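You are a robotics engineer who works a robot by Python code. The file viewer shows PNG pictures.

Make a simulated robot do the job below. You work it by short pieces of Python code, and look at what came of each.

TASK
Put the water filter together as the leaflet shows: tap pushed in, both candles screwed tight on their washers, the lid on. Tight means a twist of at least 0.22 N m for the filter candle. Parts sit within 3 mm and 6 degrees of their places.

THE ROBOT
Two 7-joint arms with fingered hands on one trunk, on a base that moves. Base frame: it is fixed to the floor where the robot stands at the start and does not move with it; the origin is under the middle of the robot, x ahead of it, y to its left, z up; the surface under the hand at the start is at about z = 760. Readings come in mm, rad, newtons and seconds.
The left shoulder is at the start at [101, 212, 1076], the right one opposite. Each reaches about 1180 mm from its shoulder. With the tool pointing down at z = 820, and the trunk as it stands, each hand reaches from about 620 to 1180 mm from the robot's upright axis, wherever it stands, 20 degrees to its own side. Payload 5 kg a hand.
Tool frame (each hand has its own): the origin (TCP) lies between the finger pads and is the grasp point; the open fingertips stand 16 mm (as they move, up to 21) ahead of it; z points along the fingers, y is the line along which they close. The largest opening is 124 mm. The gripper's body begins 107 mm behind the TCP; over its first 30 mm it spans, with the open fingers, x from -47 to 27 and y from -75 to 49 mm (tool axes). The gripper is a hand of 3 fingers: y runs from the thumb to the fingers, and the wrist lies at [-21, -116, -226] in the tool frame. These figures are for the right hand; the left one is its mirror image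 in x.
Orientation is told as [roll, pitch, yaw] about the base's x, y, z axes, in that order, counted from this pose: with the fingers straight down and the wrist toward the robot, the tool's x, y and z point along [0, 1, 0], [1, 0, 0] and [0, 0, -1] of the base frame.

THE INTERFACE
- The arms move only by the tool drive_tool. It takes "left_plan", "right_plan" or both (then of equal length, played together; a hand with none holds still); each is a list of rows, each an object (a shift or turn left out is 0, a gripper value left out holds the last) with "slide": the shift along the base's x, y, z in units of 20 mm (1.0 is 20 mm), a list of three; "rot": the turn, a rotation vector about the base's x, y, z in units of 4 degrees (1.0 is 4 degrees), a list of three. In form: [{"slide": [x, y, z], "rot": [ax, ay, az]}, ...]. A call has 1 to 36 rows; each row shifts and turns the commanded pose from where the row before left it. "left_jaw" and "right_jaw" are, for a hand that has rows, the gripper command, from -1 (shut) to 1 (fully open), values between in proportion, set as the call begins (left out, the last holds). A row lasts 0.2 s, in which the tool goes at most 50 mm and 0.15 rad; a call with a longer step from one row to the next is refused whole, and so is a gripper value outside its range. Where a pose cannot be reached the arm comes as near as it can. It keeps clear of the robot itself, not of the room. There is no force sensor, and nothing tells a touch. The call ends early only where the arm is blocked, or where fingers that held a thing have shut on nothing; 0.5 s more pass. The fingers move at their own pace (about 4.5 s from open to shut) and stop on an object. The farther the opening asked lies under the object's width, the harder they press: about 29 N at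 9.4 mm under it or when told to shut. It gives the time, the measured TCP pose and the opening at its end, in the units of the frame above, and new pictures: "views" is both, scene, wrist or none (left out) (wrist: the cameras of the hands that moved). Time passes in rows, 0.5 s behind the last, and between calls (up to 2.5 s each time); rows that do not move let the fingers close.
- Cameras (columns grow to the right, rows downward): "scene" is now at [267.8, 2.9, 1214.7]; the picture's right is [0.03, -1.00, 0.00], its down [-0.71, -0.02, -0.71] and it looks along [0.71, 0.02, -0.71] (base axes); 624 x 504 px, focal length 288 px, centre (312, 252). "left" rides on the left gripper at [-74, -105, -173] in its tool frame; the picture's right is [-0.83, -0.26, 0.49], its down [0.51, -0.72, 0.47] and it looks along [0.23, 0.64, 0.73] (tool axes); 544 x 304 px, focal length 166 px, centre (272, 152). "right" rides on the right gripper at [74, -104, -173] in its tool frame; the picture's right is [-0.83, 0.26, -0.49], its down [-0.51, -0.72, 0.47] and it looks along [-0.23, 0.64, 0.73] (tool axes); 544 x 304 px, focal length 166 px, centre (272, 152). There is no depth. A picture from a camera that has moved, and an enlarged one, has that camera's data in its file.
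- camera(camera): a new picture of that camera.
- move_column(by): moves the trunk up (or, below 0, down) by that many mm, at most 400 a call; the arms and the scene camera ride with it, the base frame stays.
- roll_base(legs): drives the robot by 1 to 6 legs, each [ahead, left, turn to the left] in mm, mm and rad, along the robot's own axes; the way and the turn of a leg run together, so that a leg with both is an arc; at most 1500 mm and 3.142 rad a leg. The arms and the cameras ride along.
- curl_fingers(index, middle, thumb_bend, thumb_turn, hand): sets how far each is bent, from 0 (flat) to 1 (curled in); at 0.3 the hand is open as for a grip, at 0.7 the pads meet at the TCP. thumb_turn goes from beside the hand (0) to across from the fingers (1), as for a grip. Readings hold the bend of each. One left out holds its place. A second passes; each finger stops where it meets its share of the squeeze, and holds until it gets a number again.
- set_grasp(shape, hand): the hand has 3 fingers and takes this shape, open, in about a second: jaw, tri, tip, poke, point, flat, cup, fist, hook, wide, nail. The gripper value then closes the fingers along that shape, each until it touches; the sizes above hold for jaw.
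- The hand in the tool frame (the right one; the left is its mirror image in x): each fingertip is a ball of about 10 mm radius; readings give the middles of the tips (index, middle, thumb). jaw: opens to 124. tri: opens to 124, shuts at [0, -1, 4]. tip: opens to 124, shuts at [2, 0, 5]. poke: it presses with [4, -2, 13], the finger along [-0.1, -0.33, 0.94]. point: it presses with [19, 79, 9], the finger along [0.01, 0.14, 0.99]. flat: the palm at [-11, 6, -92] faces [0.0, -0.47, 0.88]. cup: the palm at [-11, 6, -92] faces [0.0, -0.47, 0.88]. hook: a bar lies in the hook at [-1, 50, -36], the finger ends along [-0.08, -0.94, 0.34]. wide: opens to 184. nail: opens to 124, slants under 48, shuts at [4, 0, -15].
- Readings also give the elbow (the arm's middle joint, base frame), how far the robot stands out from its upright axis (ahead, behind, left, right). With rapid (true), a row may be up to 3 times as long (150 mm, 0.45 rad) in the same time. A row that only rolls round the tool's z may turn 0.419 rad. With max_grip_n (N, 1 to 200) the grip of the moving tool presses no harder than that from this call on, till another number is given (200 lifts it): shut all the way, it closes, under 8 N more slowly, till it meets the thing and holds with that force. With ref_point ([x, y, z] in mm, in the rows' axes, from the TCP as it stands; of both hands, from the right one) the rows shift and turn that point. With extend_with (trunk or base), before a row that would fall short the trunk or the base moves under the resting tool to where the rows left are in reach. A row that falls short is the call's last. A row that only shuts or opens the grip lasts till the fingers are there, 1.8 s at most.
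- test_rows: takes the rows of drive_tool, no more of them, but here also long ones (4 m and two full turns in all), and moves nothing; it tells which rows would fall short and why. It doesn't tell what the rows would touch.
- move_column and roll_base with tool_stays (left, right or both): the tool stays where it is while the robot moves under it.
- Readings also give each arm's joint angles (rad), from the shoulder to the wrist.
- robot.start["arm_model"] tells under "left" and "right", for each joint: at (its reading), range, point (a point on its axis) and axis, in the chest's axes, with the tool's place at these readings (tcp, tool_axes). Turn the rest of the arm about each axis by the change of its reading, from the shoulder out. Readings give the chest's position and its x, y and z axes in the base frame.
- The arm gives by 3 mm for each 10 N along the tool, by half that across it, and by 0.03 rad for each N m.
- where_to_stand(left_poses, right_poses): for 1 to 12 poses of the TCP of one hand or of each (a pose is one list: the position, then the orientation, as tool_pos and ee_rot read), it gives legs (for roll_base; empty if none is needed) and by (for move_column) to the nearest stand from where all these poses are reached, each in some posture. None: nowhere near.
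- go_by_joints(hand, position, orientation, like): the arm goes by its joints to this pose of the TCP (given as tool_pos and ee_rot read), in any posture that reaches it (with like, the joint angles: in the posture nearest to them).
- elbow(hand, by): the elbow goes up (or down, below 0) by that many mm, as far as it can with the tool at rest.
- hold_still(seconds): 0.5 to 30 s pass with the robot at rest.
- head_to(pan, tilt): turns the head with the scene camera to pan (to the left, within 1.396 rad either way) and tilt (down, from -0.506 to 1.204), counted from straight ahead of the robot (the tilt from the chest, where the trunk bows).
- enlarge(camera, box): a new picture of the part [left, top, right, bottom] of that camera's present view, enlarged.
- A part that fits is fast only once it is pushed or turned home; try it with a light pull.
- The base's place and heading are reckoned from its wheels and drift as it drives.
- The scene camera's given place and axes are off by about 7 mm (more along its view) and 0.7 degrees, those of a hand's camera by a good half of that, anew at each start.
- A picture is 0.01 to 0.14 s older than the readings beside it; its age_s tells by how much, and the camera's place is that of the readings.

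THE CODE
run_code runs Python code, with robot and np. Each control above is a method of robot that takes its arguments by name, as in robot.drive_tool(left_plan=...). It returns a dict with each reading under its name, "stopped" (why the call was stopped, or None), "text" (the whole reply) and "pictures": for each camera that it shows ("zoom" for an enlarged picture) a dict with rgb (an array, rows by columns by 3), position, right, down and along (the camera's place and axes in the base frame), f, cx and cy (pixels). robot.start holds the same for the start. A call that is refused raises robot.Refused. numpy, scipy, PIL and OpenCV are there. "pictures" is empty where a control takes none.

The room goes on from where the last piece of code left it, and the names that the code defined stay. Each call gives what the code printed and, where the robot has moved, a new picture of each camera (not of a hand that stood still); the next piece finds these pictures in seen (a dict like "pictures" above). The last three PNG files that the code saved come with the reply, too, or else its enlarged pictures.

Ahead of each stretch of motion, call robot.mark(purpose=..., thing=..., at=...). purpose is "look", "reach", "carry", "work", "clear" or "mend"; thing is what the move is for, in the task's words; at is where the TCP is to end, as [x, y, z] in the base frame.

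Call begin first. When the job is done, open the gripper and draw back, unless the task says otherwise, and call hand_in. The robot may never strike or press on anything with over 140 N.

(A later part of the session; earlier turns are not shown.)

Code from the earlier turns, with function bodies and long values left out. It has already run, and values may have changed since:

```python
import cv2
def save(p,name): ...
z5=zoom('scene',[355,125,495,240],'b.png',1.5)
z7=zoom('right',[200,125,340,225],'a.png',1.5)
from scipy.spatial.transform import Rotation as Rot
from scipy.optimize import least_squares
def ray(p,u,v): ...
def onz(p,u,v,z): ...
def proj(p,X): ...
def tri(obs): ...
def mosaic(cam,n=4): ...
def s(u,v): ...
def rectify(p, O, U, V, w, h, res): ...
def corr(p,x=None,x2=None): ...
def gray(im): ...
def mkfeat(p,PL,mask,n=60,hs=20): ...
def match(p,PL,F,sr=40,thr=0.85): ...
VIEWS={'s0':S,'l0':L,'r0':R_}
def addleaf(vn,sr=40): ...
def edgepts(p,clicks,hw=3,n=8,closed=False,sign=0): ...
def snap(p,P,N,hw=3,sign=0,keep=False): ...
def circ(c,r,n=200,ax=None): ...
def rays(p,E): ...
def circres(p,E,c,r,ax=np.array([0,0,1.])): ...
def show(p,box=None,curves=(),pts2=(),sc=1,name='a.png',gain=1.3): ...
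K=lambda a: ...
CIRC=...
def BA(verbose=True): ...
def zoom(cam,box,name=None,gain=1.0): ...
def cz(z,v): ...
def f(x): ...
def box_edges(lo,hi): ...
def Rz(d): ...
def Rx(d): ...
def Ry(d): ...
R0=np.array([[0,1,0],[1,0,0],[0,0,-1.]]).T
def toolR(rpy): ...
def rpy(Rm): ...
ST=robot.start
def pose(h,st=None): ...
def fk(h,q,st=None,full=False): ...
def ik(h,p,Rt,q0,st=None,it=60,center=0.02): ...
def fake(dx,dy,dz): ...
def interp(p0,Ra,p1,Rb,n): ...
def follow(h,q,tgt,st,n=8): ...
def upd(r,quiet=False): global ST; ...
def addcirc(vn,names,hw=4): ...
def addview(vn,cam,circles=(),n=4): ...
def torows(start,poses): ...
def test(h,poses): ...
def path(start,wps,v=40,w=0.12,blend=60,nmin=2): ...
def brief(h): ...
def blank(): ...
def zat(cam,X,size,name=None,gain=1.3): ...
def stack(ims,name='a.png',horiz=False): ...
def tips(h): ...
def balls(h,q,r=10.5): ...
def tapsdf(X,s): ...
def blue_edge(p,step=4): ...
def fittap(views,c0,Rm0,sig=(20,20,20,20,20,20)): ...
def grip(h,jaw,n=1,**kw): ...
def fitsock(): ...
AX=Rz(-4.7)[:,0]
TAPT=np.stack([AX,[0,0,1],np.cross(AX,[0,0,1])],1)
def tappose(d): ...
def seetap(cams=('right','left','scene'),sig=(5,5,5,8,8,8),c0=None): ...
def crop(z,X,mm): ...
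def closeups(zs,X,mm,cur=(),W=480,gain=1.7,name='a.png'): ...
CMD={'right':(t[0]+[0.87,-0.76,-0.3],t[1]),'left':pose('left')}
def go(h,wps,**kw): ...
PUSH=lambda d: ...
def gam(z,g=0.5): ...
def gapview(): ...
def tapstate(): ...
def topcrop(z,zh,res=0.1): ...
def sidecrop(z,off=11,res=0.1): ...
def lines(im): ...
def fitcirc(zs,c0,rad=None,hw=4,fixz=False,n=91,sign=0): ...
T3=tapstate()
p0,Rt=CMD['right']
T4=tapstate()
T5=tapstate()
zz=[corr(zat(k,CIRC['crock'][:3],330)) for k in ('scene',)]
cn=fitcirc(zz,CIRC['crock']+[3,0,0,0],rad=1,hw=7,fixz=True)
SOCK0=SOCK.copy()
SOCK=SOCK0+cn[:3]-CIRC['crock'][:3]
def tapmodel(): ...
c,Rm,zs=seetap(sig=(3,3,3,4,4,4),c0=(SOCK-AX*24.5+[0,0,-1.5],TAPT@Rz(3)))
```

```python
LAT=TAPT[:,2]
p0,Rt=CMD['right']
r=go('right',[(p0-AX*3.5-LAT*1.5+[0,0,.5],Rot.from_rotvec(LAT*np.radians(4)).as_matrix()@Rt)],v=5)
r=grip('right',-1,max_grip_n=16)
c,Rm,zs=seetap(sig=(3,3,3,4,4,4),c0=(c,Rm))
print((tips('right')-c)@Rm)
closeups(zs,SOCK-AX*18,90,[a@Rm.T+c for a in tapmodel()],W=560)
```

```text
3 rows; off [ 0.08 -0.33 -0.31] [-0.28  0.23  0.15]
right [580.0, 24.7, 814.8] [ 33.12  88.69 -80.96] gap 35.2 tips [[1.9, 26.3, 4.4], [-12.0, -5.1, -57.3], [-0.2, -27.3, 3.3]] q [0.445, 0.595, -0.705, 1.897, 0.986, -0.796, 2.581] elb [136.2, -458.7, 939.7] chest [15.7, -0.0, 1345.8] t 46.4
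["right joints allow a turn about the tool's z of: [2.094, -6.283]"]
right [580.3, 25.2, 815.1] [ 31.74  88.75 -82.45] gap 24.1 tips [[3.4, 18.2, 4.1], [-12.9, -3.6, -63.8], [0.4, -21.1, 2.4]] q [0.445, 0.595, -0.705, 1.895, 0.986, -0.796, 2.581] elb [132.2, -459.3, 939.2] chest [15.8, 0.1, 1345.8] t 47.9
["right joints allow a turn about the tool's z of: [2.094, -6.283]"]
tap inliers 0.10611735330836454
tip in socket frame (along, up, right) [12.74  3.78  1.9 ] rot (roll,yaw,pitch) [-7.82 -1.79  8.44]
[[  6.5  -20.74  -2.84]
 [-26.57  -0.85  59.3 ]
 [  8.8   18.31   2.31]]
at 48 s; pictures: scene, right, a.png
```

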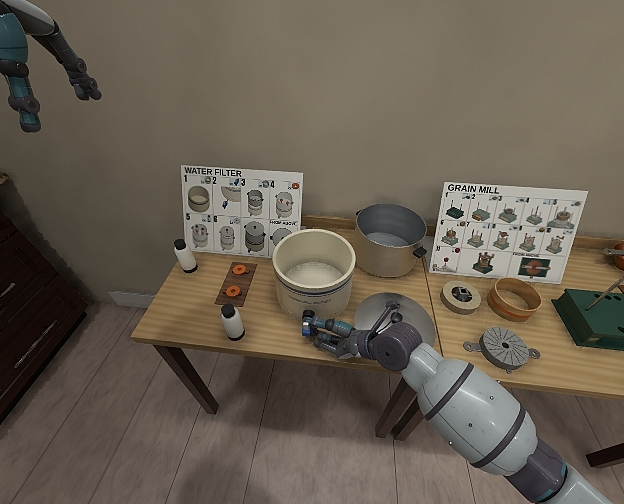

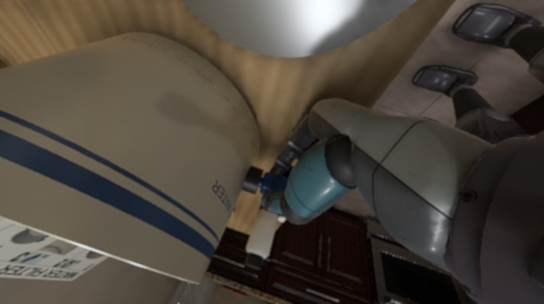

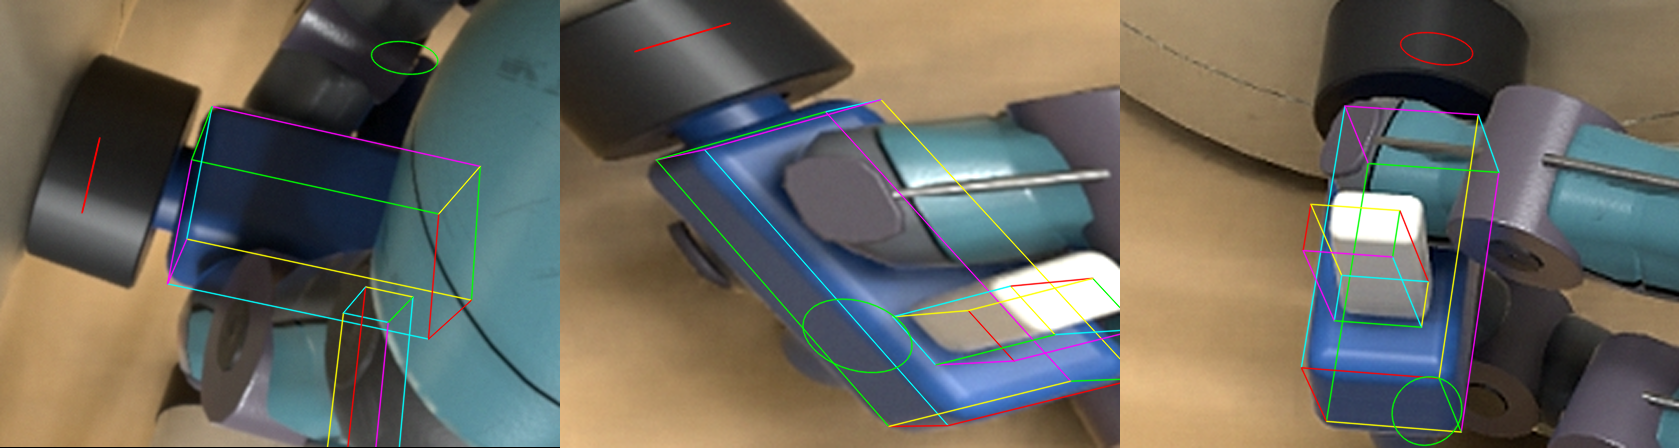

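```python
p0,Rt=CMD['right']
robot.mark(purpose='mend',thing='tap',at=list(p0-AX*24))
r=go('right',[(p0-AX*24,Rt)],v=6)
def white_edge(p,near,step=2):
    im=cv2.GaussianBlur(p['rgb'].astype(np.float32),(0,0),0.7);mx=im.max(-1);mn=im.min(-1)
    u,v=[int(a) for a in near];w=im[max(v-40,0):v+40,max(u-40,0):u+40].min(-1).max()
    m=(mn>0.9*w).astype(np.uint8);m=cv2.morphologyEx(m,cv2.MORPH_OPEN,np.ones((5,5)))
    n,lab,st,ce=cv2.connectedComponentsWithStats(m);i=1+np.argmin(np.linalg.norm(ce[1:]-near,axis=1));return ce[i]+.5
c0=SOCK-AX*49
zs=[corr(zat(k,c0+AX*15,130)) for k in ('right','left','scene')]
c,Rm=fittap(zs,c0,TAPT@Rz(3),(2,2,2,1,1,2))
print('tip',(c+Rm[:,0]*37.7-SOCK)@TAPT,'rot',np.degrees(Rot.from_matrix(TAPT.T@Rm).as_rotvec()))
lt=c+Rm@[-10.3,38,0];X,e=tri([(z,*white_edge(z,proj(z,lt))) for z in zs[1:]]);print((X-c)@Rm,e)
ims=[show(gam(z,.7),None,[a@Rm.T+c for a in tapmodel()]+[circ(SOCK,16.6,50,AX)],sc=1.5 if z['cam']!='scene' else 1.8,name=None,gain=1.2) for z in zs]
stack([np.vstack(ims[:-1]),ims[-1][:,300:900]],horiz=True)
```

```text
7 rows; off [-0.4  -0.89 -0.21] [-0.22  0.27  0.15]
right [555.6, 26.1, 814.9] [ 31.91  88.75 -82.16] gap 23.2 tips [[2.2, 18.9, 4.2], [-11.5, -2.5, -70.9], [0.4, -21.1, 2.4]] q [0.396, 0.607, -0.696, 1.95, 0.944, -0.792, 2.609] elb [113.3, -466.3, 944.1] chest [15.8, -0.0, 1345.8] t 49.6
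["right joints allow a turn about the tool's z of: [2.094, -6.283]"]
tap inliers 0.23214285714285715
tip [-12.33   2.06   0.66] rot [-1.26  0.52  5.02]
[-10.37  38.16   0.2 ] [0.21, 0.21]
at 50 s; pictures: scene, right, a.png
```

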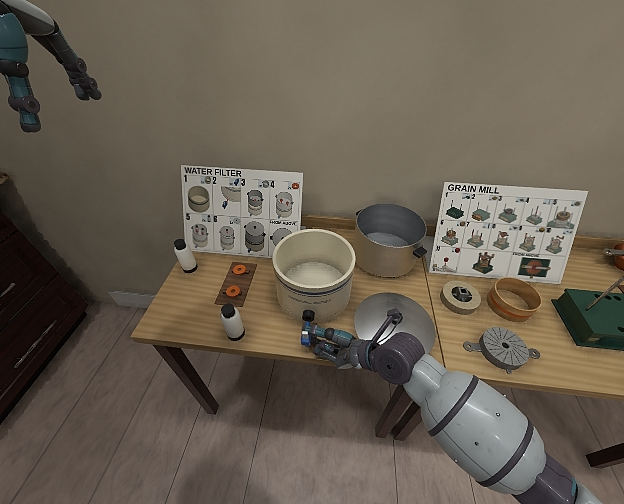

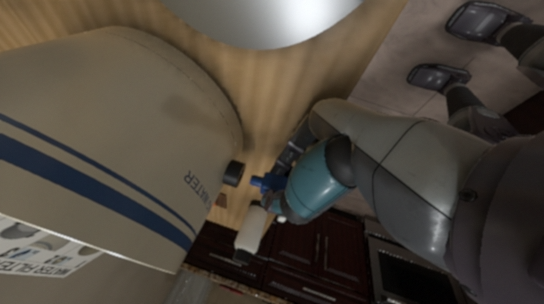

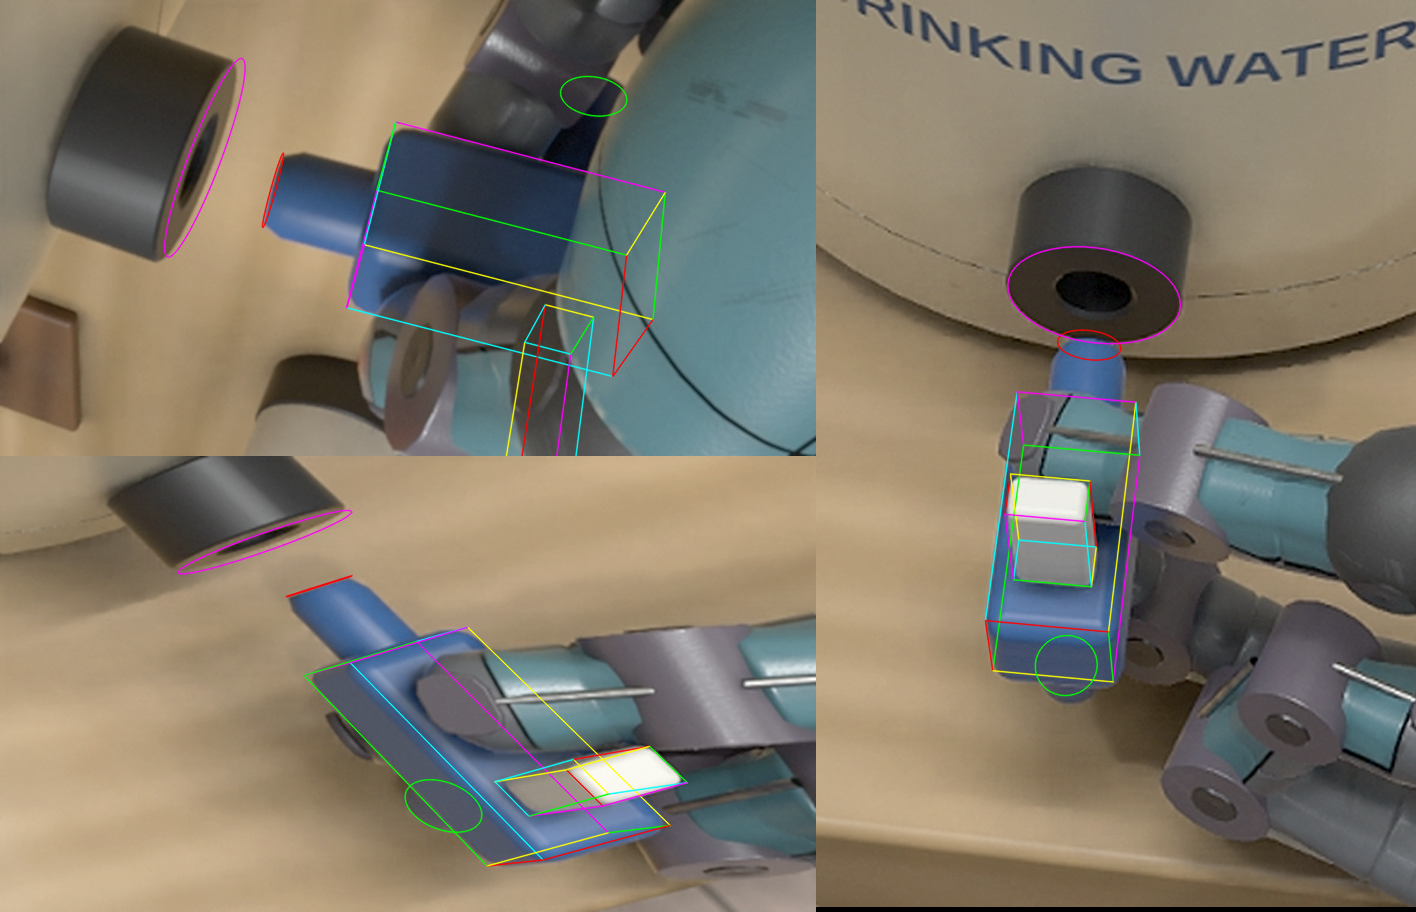

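```python
SOCK=SOCK+AX*0.6
p0,Rt=CMD['right'];TH=(Rt.T@(c-p0),Rt.T@Rm)
robot.mark(purpose='work',thing='tap',at=list(tappose(16)[0]))
r=go('right',[tappose(-3),tappose(25)],v=3,w=0.04,blend=1)
print(ST['left_tool_pos'],ST['left_ee_rot'])
T6=tapstate()
stack([lines(f)[100:] for f in (topcrop(T6[2],11),topcrop(T6[1],11),sidecrop(T6[0]))],horiz=True)
```

```text
15 rows; off [-6.01 -0.75  1.53] [0.03 0.46 0.17]
right [587.5, 24.2, 817.3] [-73.4   85.03 172.06] gap 23.2 tips [[2.2, 18.9, 4.2], [-11.5, -2.5, -70.9], [-2.5, -19.9, 2.1]] q [0.475, 0.586, -0.698, 1.869, 1.072, -0.845, 2.604] elb [148.4, -457.3, 945.5] chest [14.2, -0.2, 1346.1] t 53.0
["right joints allow a turn about the tool's z of: [1.92, -6.283]"]
[641.8, 417.6, 1348.7] [0.002, -0.004, 0.0]
at 53 s; pictures: scene, right, a.png
```

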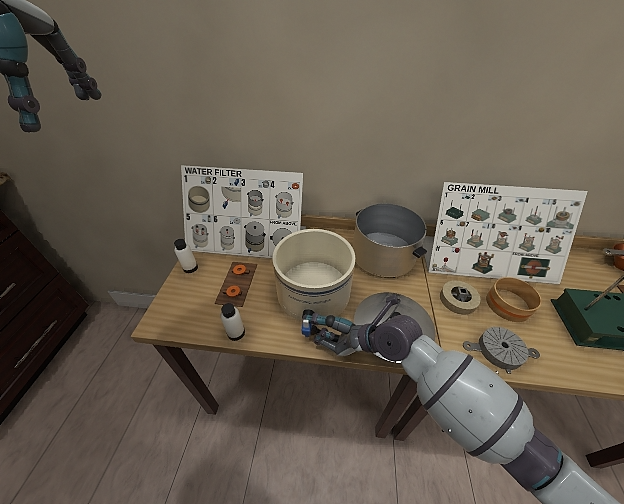

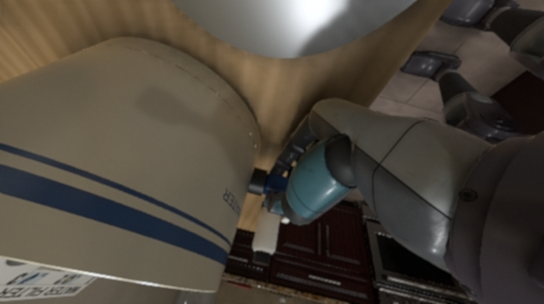

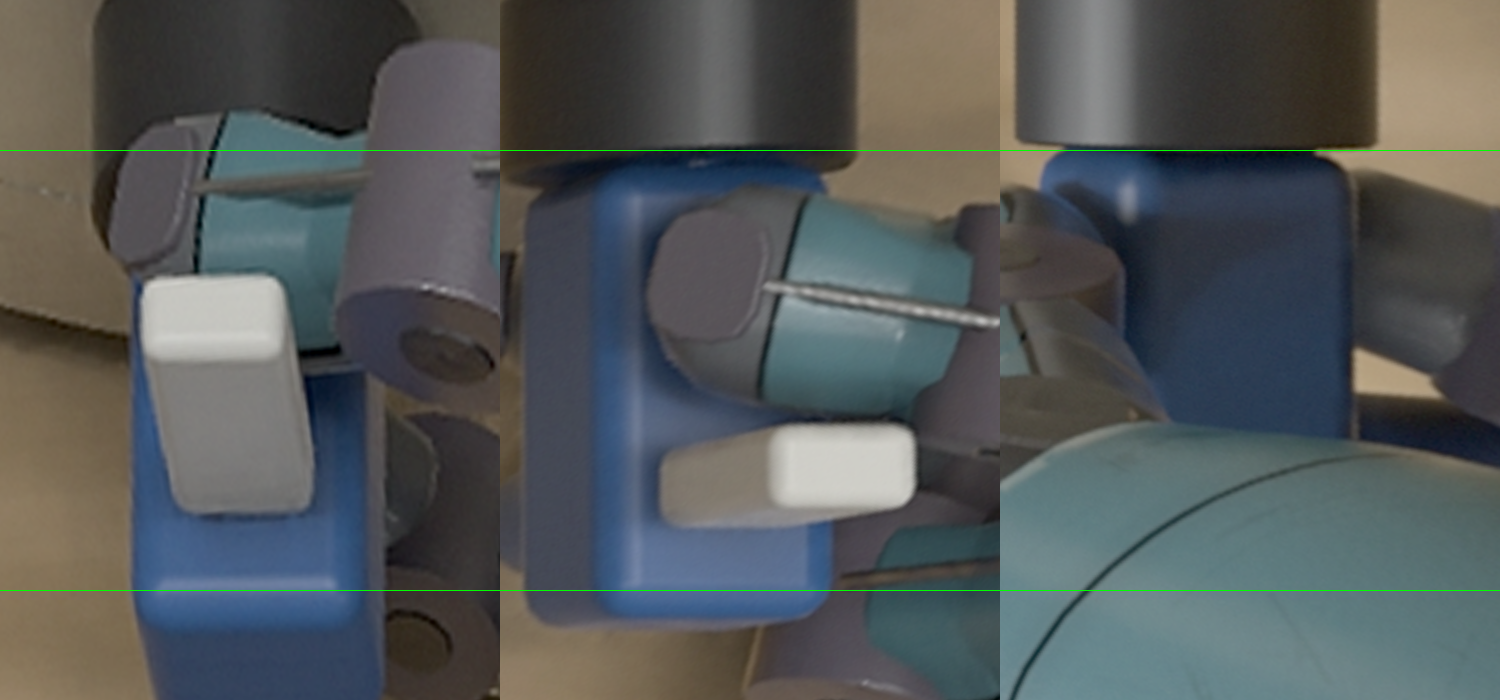

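```python
r=go('right',[tappose(12.3)],v=4)
print(ST['left_tool_pos'],ST['left_ee_rot'])
T7=tapstate()
stack([lines(f)[100:] for f in (topcrop(T7[2],11),topcrop(T7[1],11),sidecrop(T7[0]))],horiz=True)
lt=SOCK+TAPT@[-32.5,38,0]
for T in (T4,T6,T7):
    X,e=tri([(z,*white_edge(z,proj(z,lt))) for z in T[1:]]);print((X-SOCK)@TAPT,e)
```

```text
6 rows; off [ 2.25 -0.99  0.03] [-0.06  0.07 -0.4 ]
right [583.1, 25.0, 815.8] [-72.94  85.43 171.94] gap 20.0 tips [[2.1, 17.3, 4.9], [-11.5, -2.5, -70.9], [-0.2, -22.4, 2.6]] q [0.457, 0.588, -0.695, 1.883, 1.047, -0.834, 2.615] elb [140.0, -458.4, 941.6] chest [15.3, -0.5, 1347.0] t 54.6
["right joints allow a turn about the tool's z of: [1.92, -6.283]"]
[644.5, 417.1, 1346.7] [0.002, -0.002, 0.0]
[-33.38  38.68   0.23] [0.11, 0.11]
[-33.46  37.46  -1.89] [0.87, 0.87]
[-33.12  37.79  -1.51] [0.39, 0.39]
at 55 s; pictures: scene, right, a.png
```

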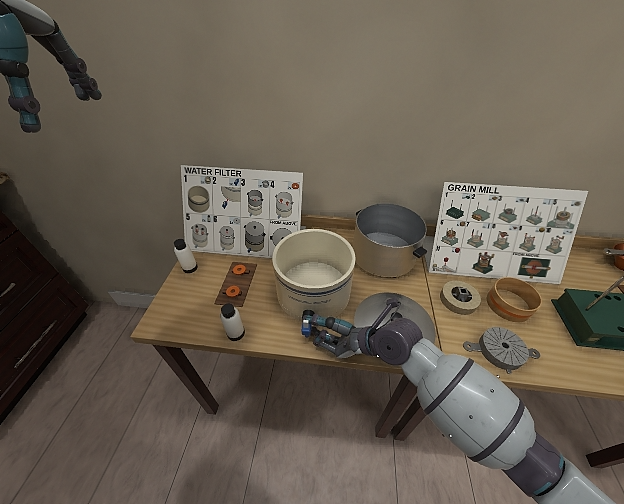

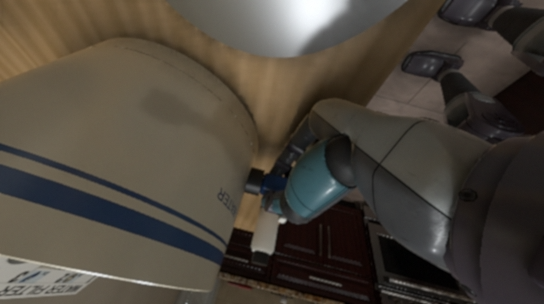

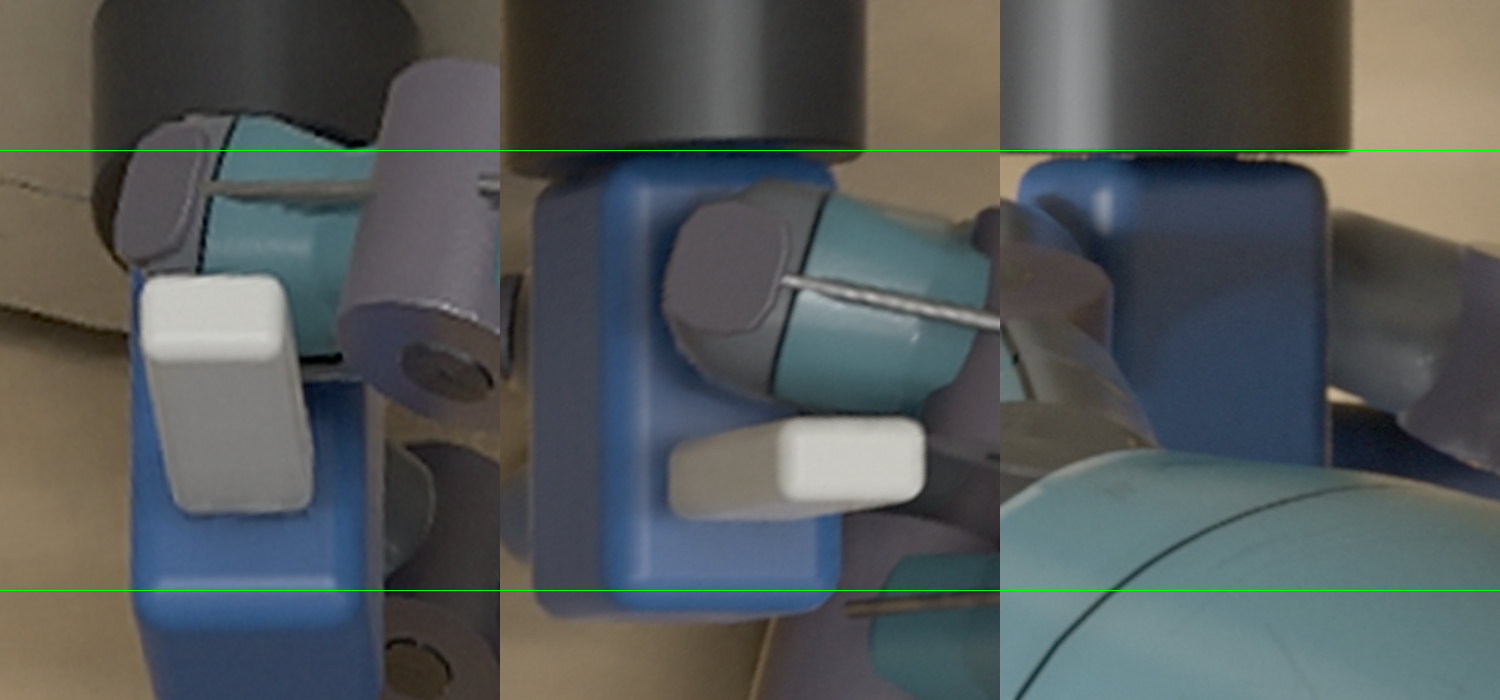

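```python
r=go('right',[tappose(9.3)],v=4)
print(ST['left_tool_pos'],ST['left_ee_rot'])
T8=tapstate()
stack([lines(f)[100:] for f in (topcrop(T8[2],11),topcrop(T8[1],11),sidecrop(T8[0]))],horiz=True)
```

```text
3 rows; off [ 0.94 -0.94  0.13] [-0.    0.23 -0.  ]
right [578.8, 25.3, 815.9] [-73.4   85.26 171.89] gap 19.7 tips [[2.1, 17.3, 4.9], [-11.5, -2.5, -70.9], [2.1, -22.9, 3.0]] q [0.452, 0.59, -0.695, 1.892, 1.044, -0.836, 2.62] elb [138.1, -460.3, 942.8] chest [15.0, -0.3, 1347.0] t 55.6
["right joints allow a turn about the tool's z of: [1.92, -6.283]"]
[644.2, 417.3, 1346.9] [0.002, -0.002, 0.0]
at 56 s; pictures: scene, right, a.png
```

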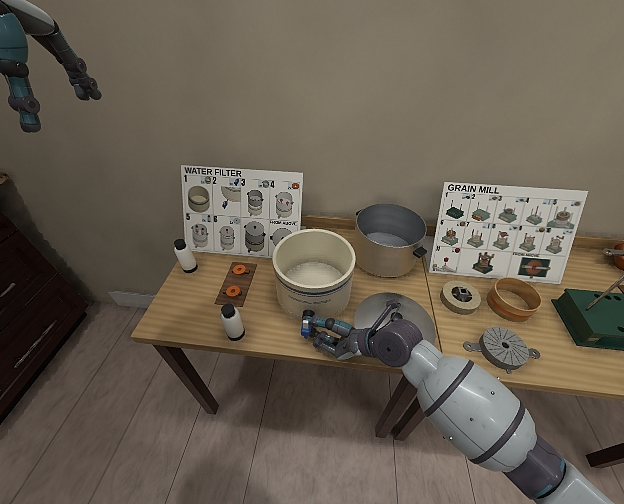

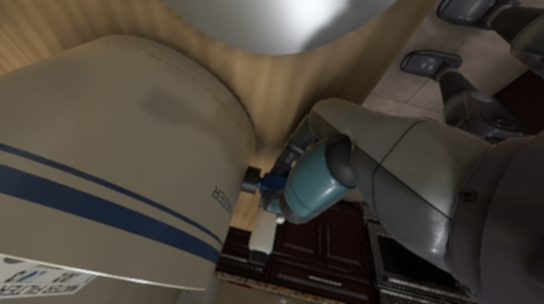

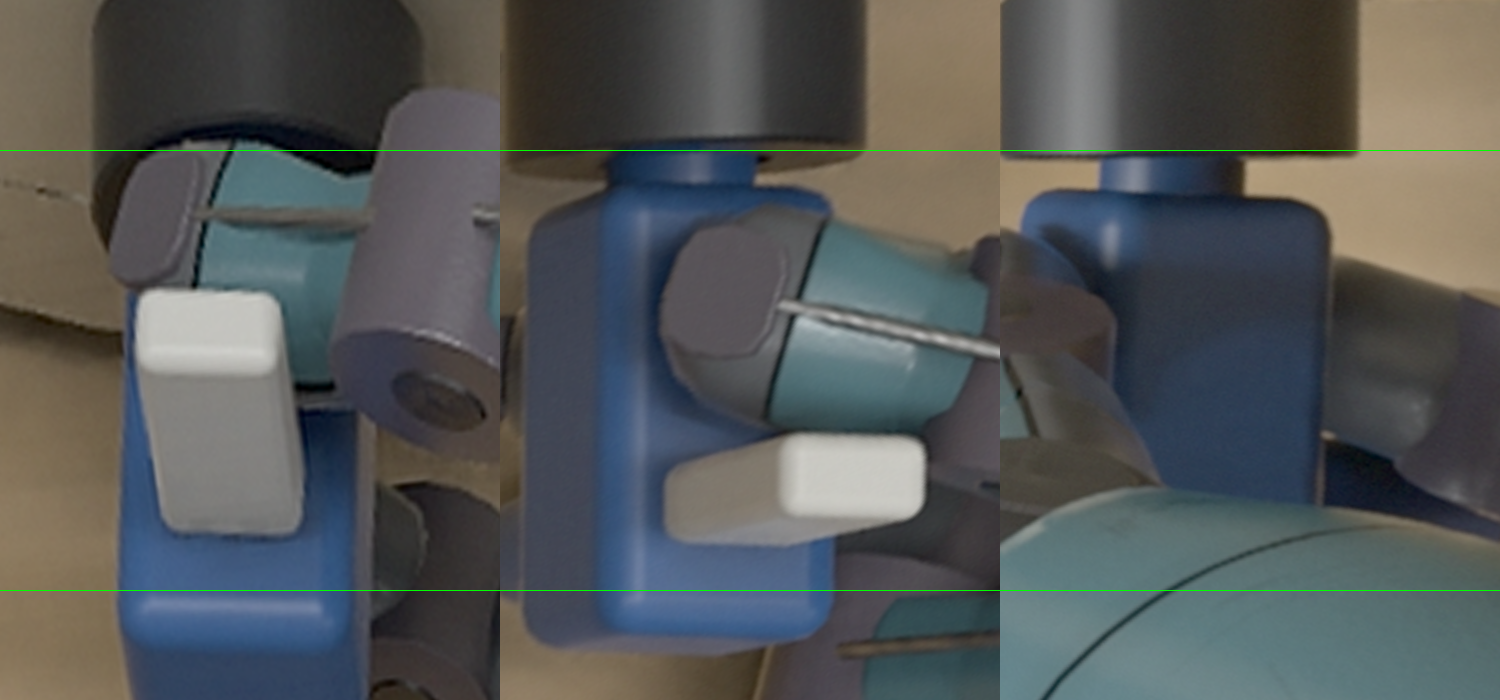

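```python
robot.mark(purpose='mend',thing='tap',at=list(tappose(-12)[0]))
r=go('right',[tappose(-14)],v=7)
c0=SOCK-AX*49
zs=[corr(zat(k,c0+AX*15,130)) for k in ('right','left','scene')]
c,Rm=fittap(zs,c0,TAPT@Rz(-2),(2,2,2,1,1,2))
print('tip',(c+Rm[:,0]*37.7-SOCK)@TAPT,'rot',np.degrees(Rot.from_matrix(TAPT.T@Rm).as_rotvec()))
lt=c+Rm@[-10.3,38,0];X,e=tri([(z,*white_edge(z,proj(z,lt))) for z in zs[1:]]);print((X-c)@Rm,e)
closeups([gam(z,.7) for z in zs],SOCK-AX*32,105,[a@Rm.T+c for a in tapmodel()]+[circ(SOCK,16.6,50,AX)],W=560,gain=1.2)
```

```text
6 rows; off [-0.34  0.15 -0.17] [-0.05  0.24 -0.06]
right [554.3, 28.3, 815.6] [-72.77  85.26 172.46] gap 18.9 tips [[1.7, 17.6, 5.2], [-11.5, -2.5, -70.9], [2.9, -20.4, 2.8]] q [0.417, 0.609, -0.703, 1.944, 1.007, -0.824, 2.656] elb [124.9, -467.4, 943.2] chest [15.9, -0.3, 1345.6] t 57.2
["right joints allow a turn about the tool's z of: [1.92, -6.283]"]
tap inliers 0.25587828492392806
tip [-13.28  -3.49  -2.82] rot [-1.36  0.45 -4.49]
[-8.95 38.08  2.1 ] [0.25, 0.25]
at 57 s; pictures: scene, right, a.png
```

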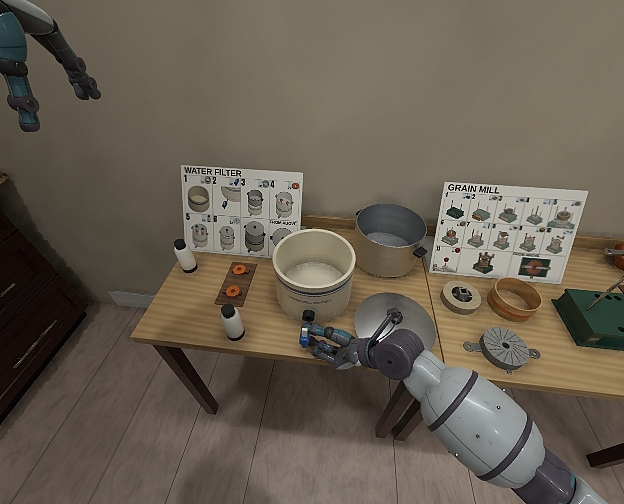

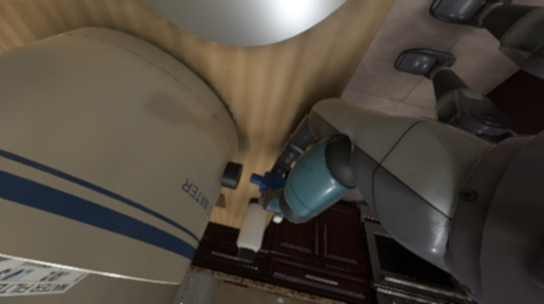

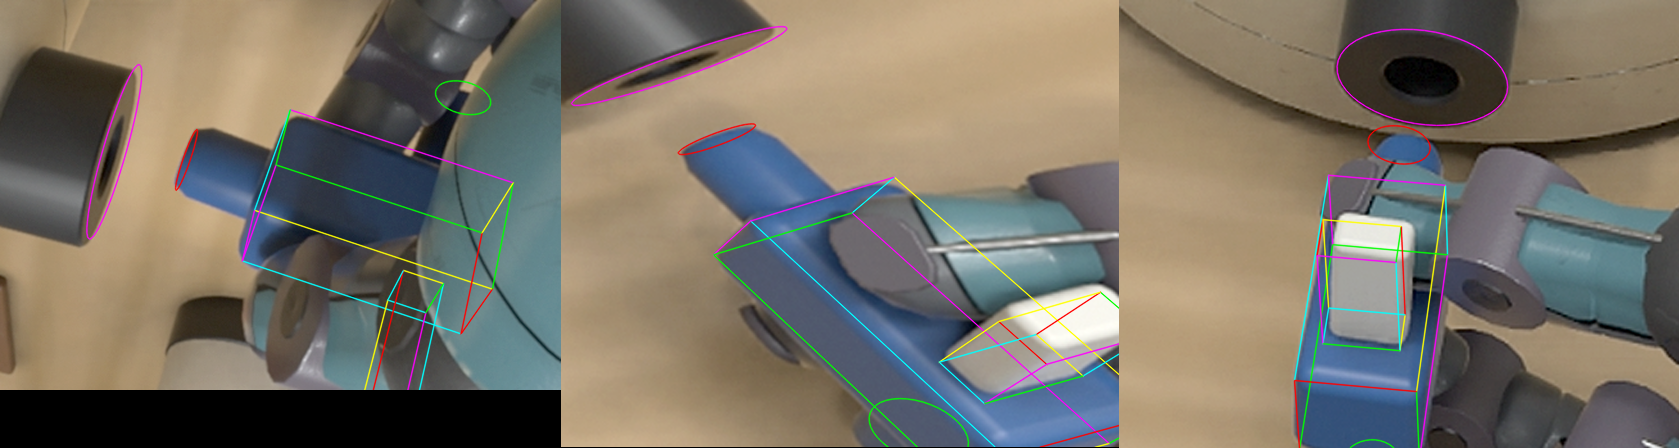

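```python
tip=SOCK+TAPT@[-13.3,-3.6,-2.2];v=(X-tip)@TAPT
so=least_squares(lambda a:Rot.from_rotvec(np.radians([a[0],0,a[1]])).apply([-48,38,0])-v,[0,0]);print(so.x,so.fun)
Rm=TAPT@Rot.from_rotvec(np.radians([so.x[0],0,so.x[1]])).as_matrix();c=tip-Rm[:,0]*37.7
p0,Rt=CMD['right'];TH=(Rt.T@(c-p0),Rt.T@Rm)
robot.mark(purpose='work',thing='tap',at=list(tappose(16)[0]))
r=go('right',[tappose(-2.5)],v=5,w=0.05)
zs=[corr(zat(k,SOCK-AX*20,130)) for k in ('right','left','scene')]
c,Rm=SOCK-AX*40.2,TAPT
closeups([gam(z,.7) for z in zs],SOCK-AX*22,95,[a@Rm.T+c for a in tapmodel()]+[circ(SOCK,16.6,50,AX)],W=600,gain=1.2)
```

```text
[ 1.28 -5.48] [-0.66  0.63  0.01]
5 rows; off [ 1.42 -0.35  0.65] [-0.29  0.42  0.27]
right [566.7, 24.7, 817.0] [ 44.18  88.58 -70.3 ] gap 21.2 tips [[2.8, 18.4, 4.6], [-11.5, -2.5, -70.9], [1.0, -20.7, 2.8]] q [0.417, 0.606, -0.703, 1.936, 0.946, -0.787, 2.613] elb [121.2, -463.6, 943.5] chest [16.0, -0.3, 1345.6] t 58.5
["right joints allow a turn about the tool's z of: [2.094, -6.283]"]
at 59 s; pictures: scene, right, a.png
```

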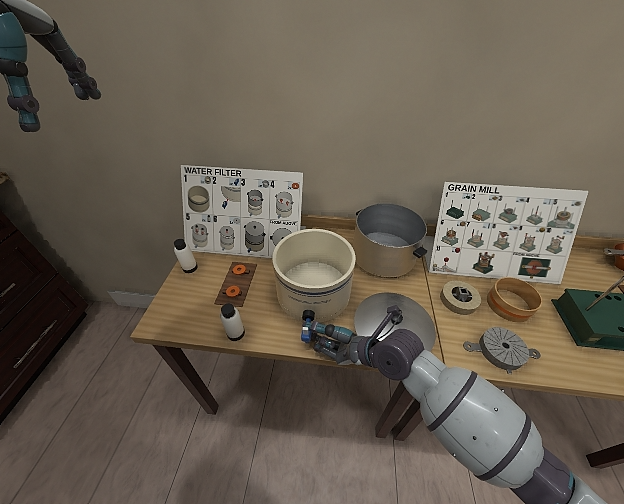

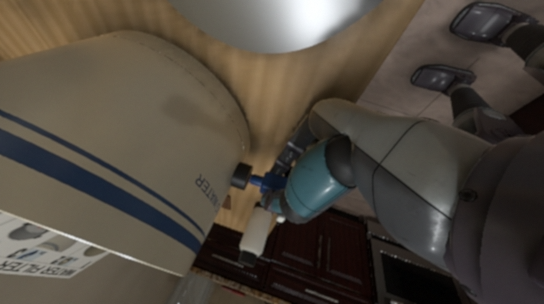

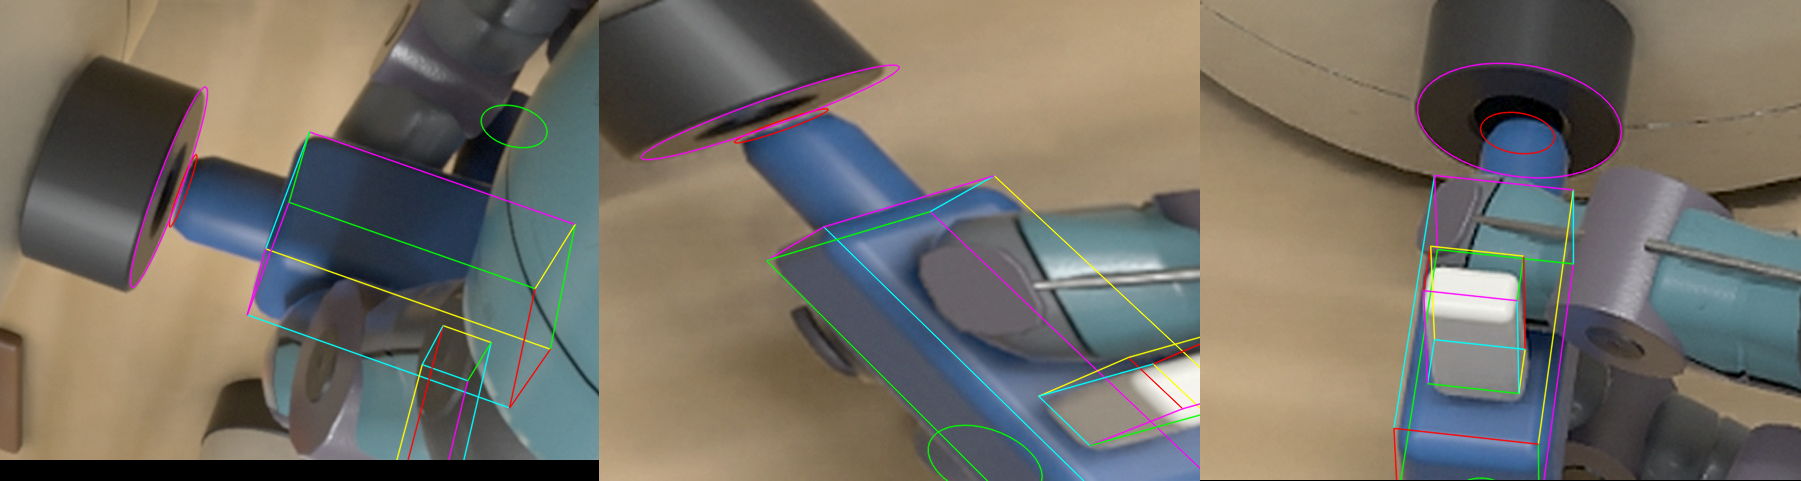

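```python
tip=SOCK+TAPT@[-2.6,0.2,0.5];Rm=TAPT@Rz(2.3);c=tip-Rm[:,0]*37.7
p0,Rt=CMD['right'];TH=(Rt.T@(c-p0),Rt.T@Rm)
r=go('right',[tappose(27)],v=3.5)
print(ST['left_tool_pos'],ST['left_ee_rot'])
T9=tapstate()
cn2=fitcirc([corr(zat('scene',CIRC['crock'][:3],330))],cn,rad=1,hw=7,fixz=True);sl=(cn2-cn)[:3]@AX;print('crock slid',sl)
r=go('right',[tappose(13.8+sl)],v=4)
print(ST['left_tool_pos'],ST['left_ee_rot'])
T10=tapstate()
stack([lines(f)[100:] for f in (topcrop(T9[2],11),sidecrop(T9[0]),topcrop(T10[2],11),sidecrop(T10[0]))],horiz=True)
```

```text
11 rows; off [-6.45  1.77 -0.66] [-0.22  0.34  0.37]
right [588.3, 24.9, 816.8] [ -33.35   87.95 -147.71] gap 22.5 tips [[2.8, 18.1, 3.9], [-11.5, -2.5, -70.9], [-4.5, -20.8, 1.9]] q [0.469, 0.586, -0.702, 1.881, 1.011, -0.827, 2.597] elb [145.1, -455.3, 946.6] chest [14.2, -0.7, 1346.9] t 61.2
["right joints allow a turn about the tool's z of: [1.92, -6.283]"]
[642.1, 416.2, 1348.0] [0.002, -0.004, 0.0]
crock slid -0.058560171831151156
6 rows; off [4.06 0.48 0.94] [-0.31 -0.01 -0.09]
right [585.6, 24.7, 818.4] [ -24.87   88.18 -139.69] gap 21.9 tips [[2.0, 17.9, 5.2], [-11.5, -2.5, -70.9], [-2.2, -19.5, 2.7]] q [0.454, 0.586, -0.696, 1.899, 0.984, -0.822, 2.613] elb [140.7, -456.3, 943.2] chest [17.2, 0.4, 1345.7] t 62.6
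["right joints allow a turn about the tool's z of: [1.92, -6.283]"]
[644.9, 417.9, 1346.0] [0.0, 0.0, 0.0]
at 63 s; pictures: scene, right, a.png
```

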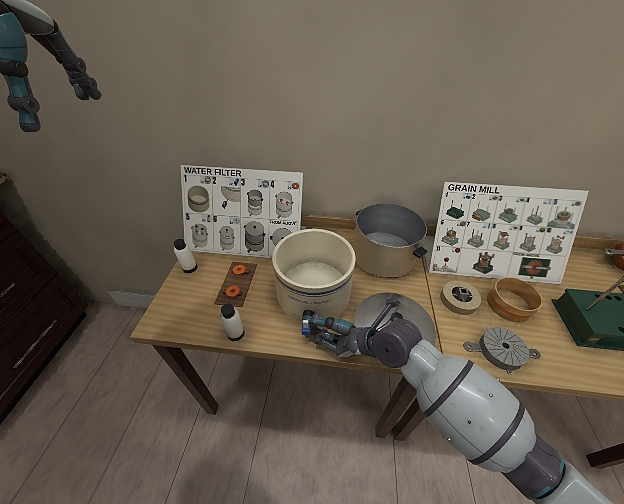

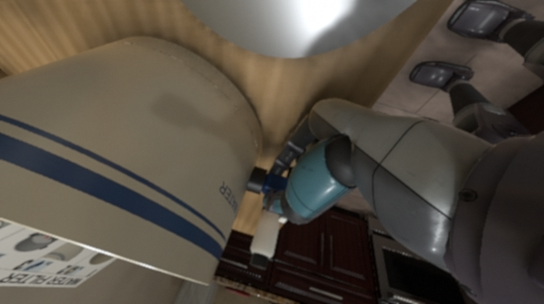

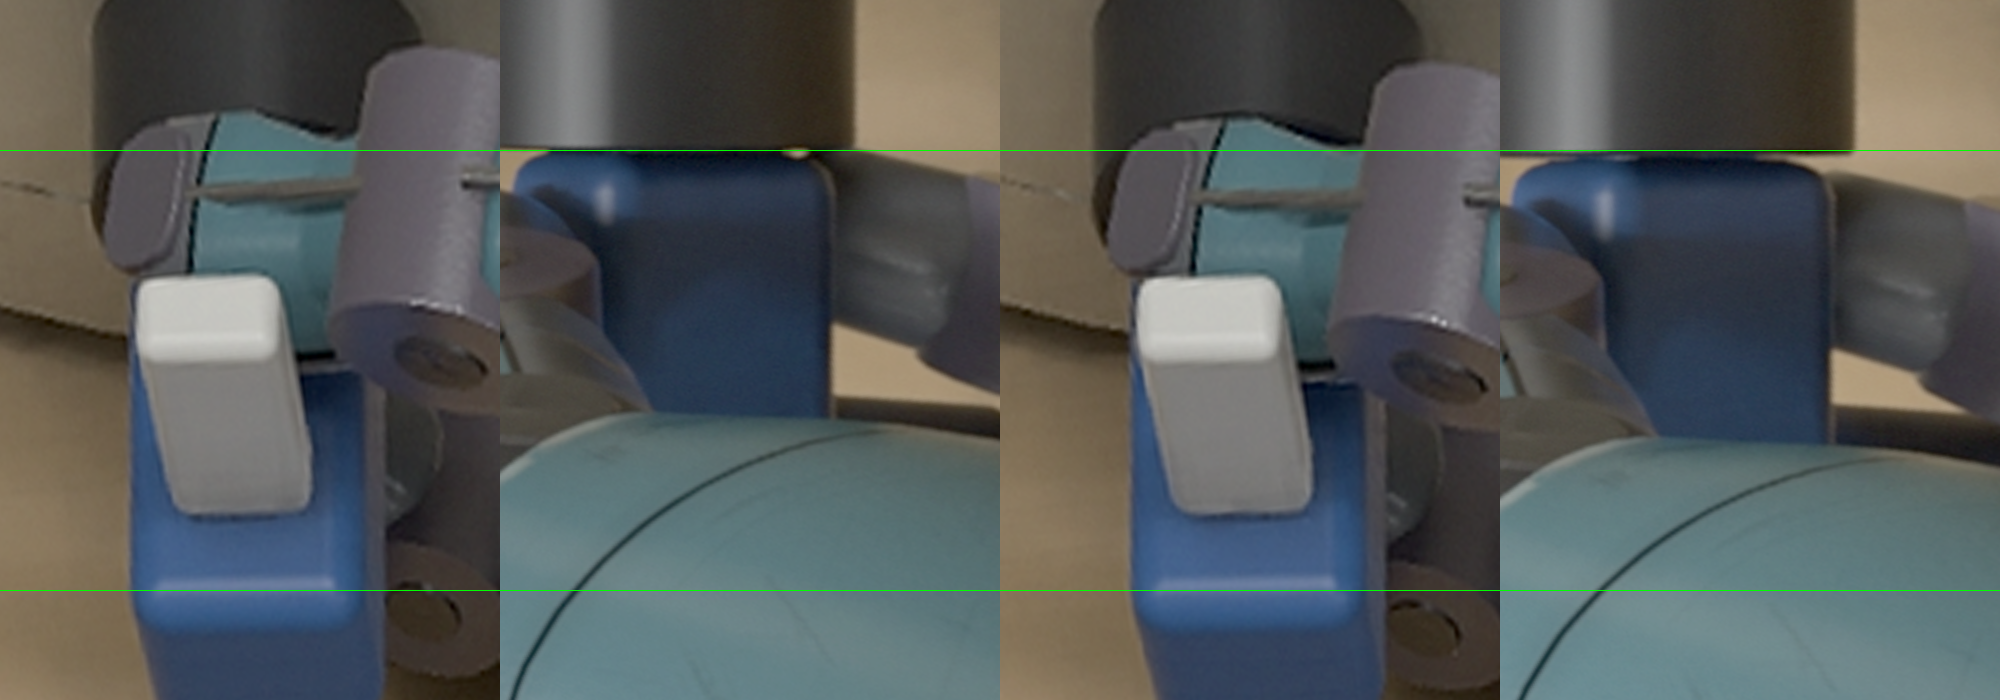

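```python
PC=CIRC['pot'].copy()
Z5=cz(z5,'s0');Z7=cz(z7,'r0');L0=corr(VIEWS['l0']);R0v=corr(VIEWS['r0'])
zs_=corr(zat('scene',PC[:3]-[0,0,30],360));zl_=corr(zat('left',PC[:3]-[0,0,30],560))
for zt_ in (780,790): 
    a,b=onz(Z7,186,147,zt_),onz(Z7,212,234,zt_);print(a,b,(a+b)/2-PC[:3],np.linalg.norm(a-b),np.degrees(np.arctan2(*(a-b)[1::-1])))
HD=dict(r0=111,r1=139,w=20,zt=-19,zb=-31)
def potmodel(c,yaw,Rm=None):
    m=[circ([0,0,0],111.9)]
    for s_ in (0,180): m+=[e@Rz(s_).T for e in box_edges([HD['r0'],-HD['w'],HD['zb']],[HD['r1'],HD['w'],HD['zt']])]
    Rm=Rz(yaw) if Rm is None else Rm
    return [a@Rm.T+c for a in m]
PY=40
def hview():
    cur=potmodel(PC[:3],PY);hn=PC[:3]+Rz(PY)@[-125,0,-25];hf=PC[:3]+Rz(PY)@[125,0,-25];ims=[]
    for z,X in ((Z5,hn),(zs_,hn),(L0,hf),(zl_,hf),(Z7,hf)):
        b=crop(z,X,90);ims.append(show(gam(z,.6),b,cur,sc=380/(b[2]-b[0]),name=None,gain=1.1))
    stack(ims,horiz=True)
hview()
```

```text
[ 956.81 -200.35  780.  ] [ 878.8  -266.63  780.  ] [   7.64   -3.86 -129.13] 102.36723632618151 40.35755406766146
[ 951.2  -198.72  790.  ] [ 874.71 -263.71  790.  ] [   2.79   -1.59 -119.13] 100.37463645182692 40.35755406766148
at 63 s; pictures: a.png
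```

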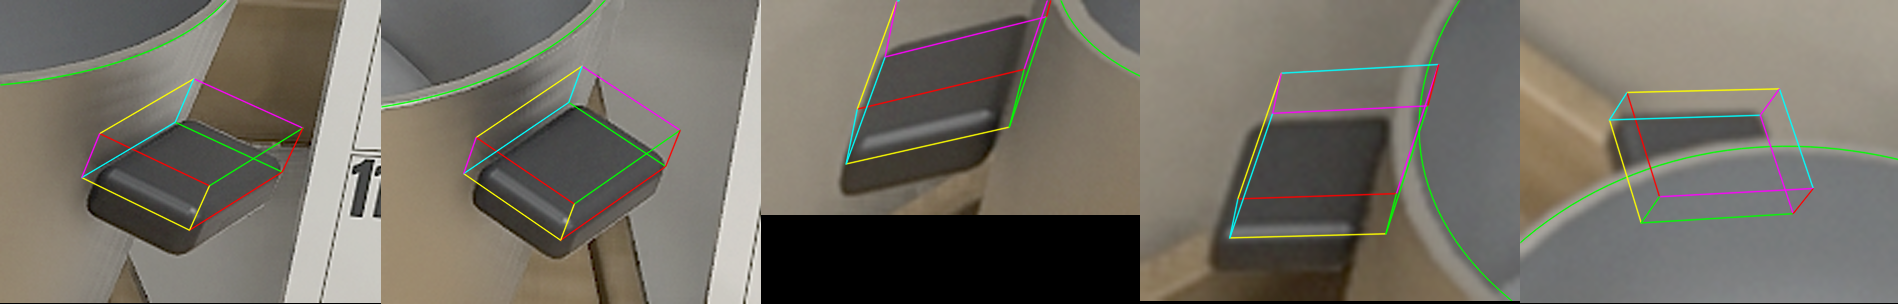

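```python
HD=dict(r0=111,r1=140,w=18,zt=-28.5,zb=-40.5);PY=40.2
hview()
```

```text
at 63 s; pictures: a.png
```

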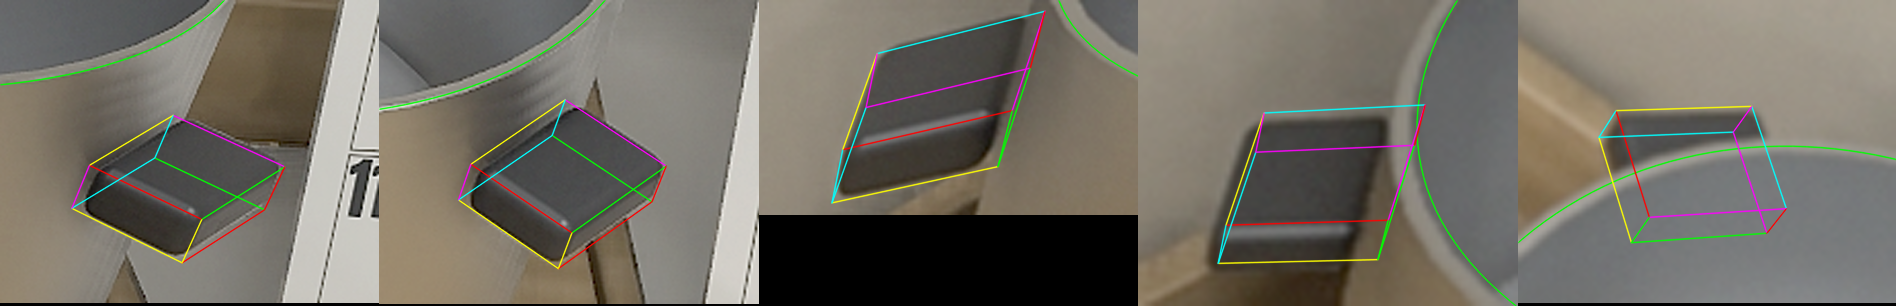

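```python
HD=dict(r0=111,r1=139.5,w=17,zt=-29,zb=-40)
RH=Rz(PY-90)@R0
robot.mark(purpose='clear',thing='tap',at=[620,-300,1000])
p1,Rt=tappose(17.5)
r=go('right',[(p1,Rt)],jaw=-0.42,v=5,nmin=4)
if ST['right_finger_gap']>30:
    wps=[(p1+LAT*30,Rt),(p1+LAT*45+[-8,0,70],Rt),(np.array([620,-300,1000.]),RH)]
    r=go('right',wps,v=30,blend=12)
zs=[corr(zat(k,SOCK-AX*20,130)) for k in ('left','scene')]
c,Rm=SOCK-AX*22.5,TAPT
closeups([gam(z,.7) for z in zs],SOCK-AX*22,120,[a@Rm.T+c for a in tapmodel()],W=600,gain=1.1)
X,e=tri([(z,*white_edge(z,proj(z,SOCK+TAPT@[-32.5,38,0]))) for z in zs]);print((X-SOCK)@TAPT,e)
print('lip',onz(R0v,760,470,761),onz(R0v,900,570,761))
```

```text
4 rows; off [0.12 1.39 0.24] [-0.2   0.   -0.09]
right [585.4, 25.3, 817.7] [ -27.9    88.24 -142.72] gap 37.9 tips [[0.7, 27.9, 5.0], [-12.1, -3.6, -58.0], [0.5, -28.8, 3.7]] q [0.456, 0.586, -0.696, 1.895, 0.99, -0.826, 2.611] elb [139.9, -455.7, 939.0] chest [16.7, 1.1, 1345.5] t 64.7
["right joints allow a turn about the tool's z of: [1.92, -6.283]"]
21 rows; off [ 0.7  1.3 -0.6] [-0.01 -0.16 -0.16]
right [620.7, -298.7, 999.4] [  0.11  -0.11 -49.96] gap 37.0 tips [[0.7, 27.9, 5.0], [-12.1, -3.6, -58.0], [0.5, -28.8, 3.7]] q [1.211, 0.976, -1.096, 2.135, 0.614, -1.881, 1.785] elb [285.5, -590.8, 1184.9] chest [15.4, 1.0, 1346.2] t 69.3
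["right joints allow a turn about the tool's z of: [1.047, -4.712]"]
[-33.58  39.63  -1.33] [0.44, 0.44]
lip [1067.29   56.76  761.  ] [1049.   -95.2  761. ]
at 69 s; pictures: scene, right, a.png
```

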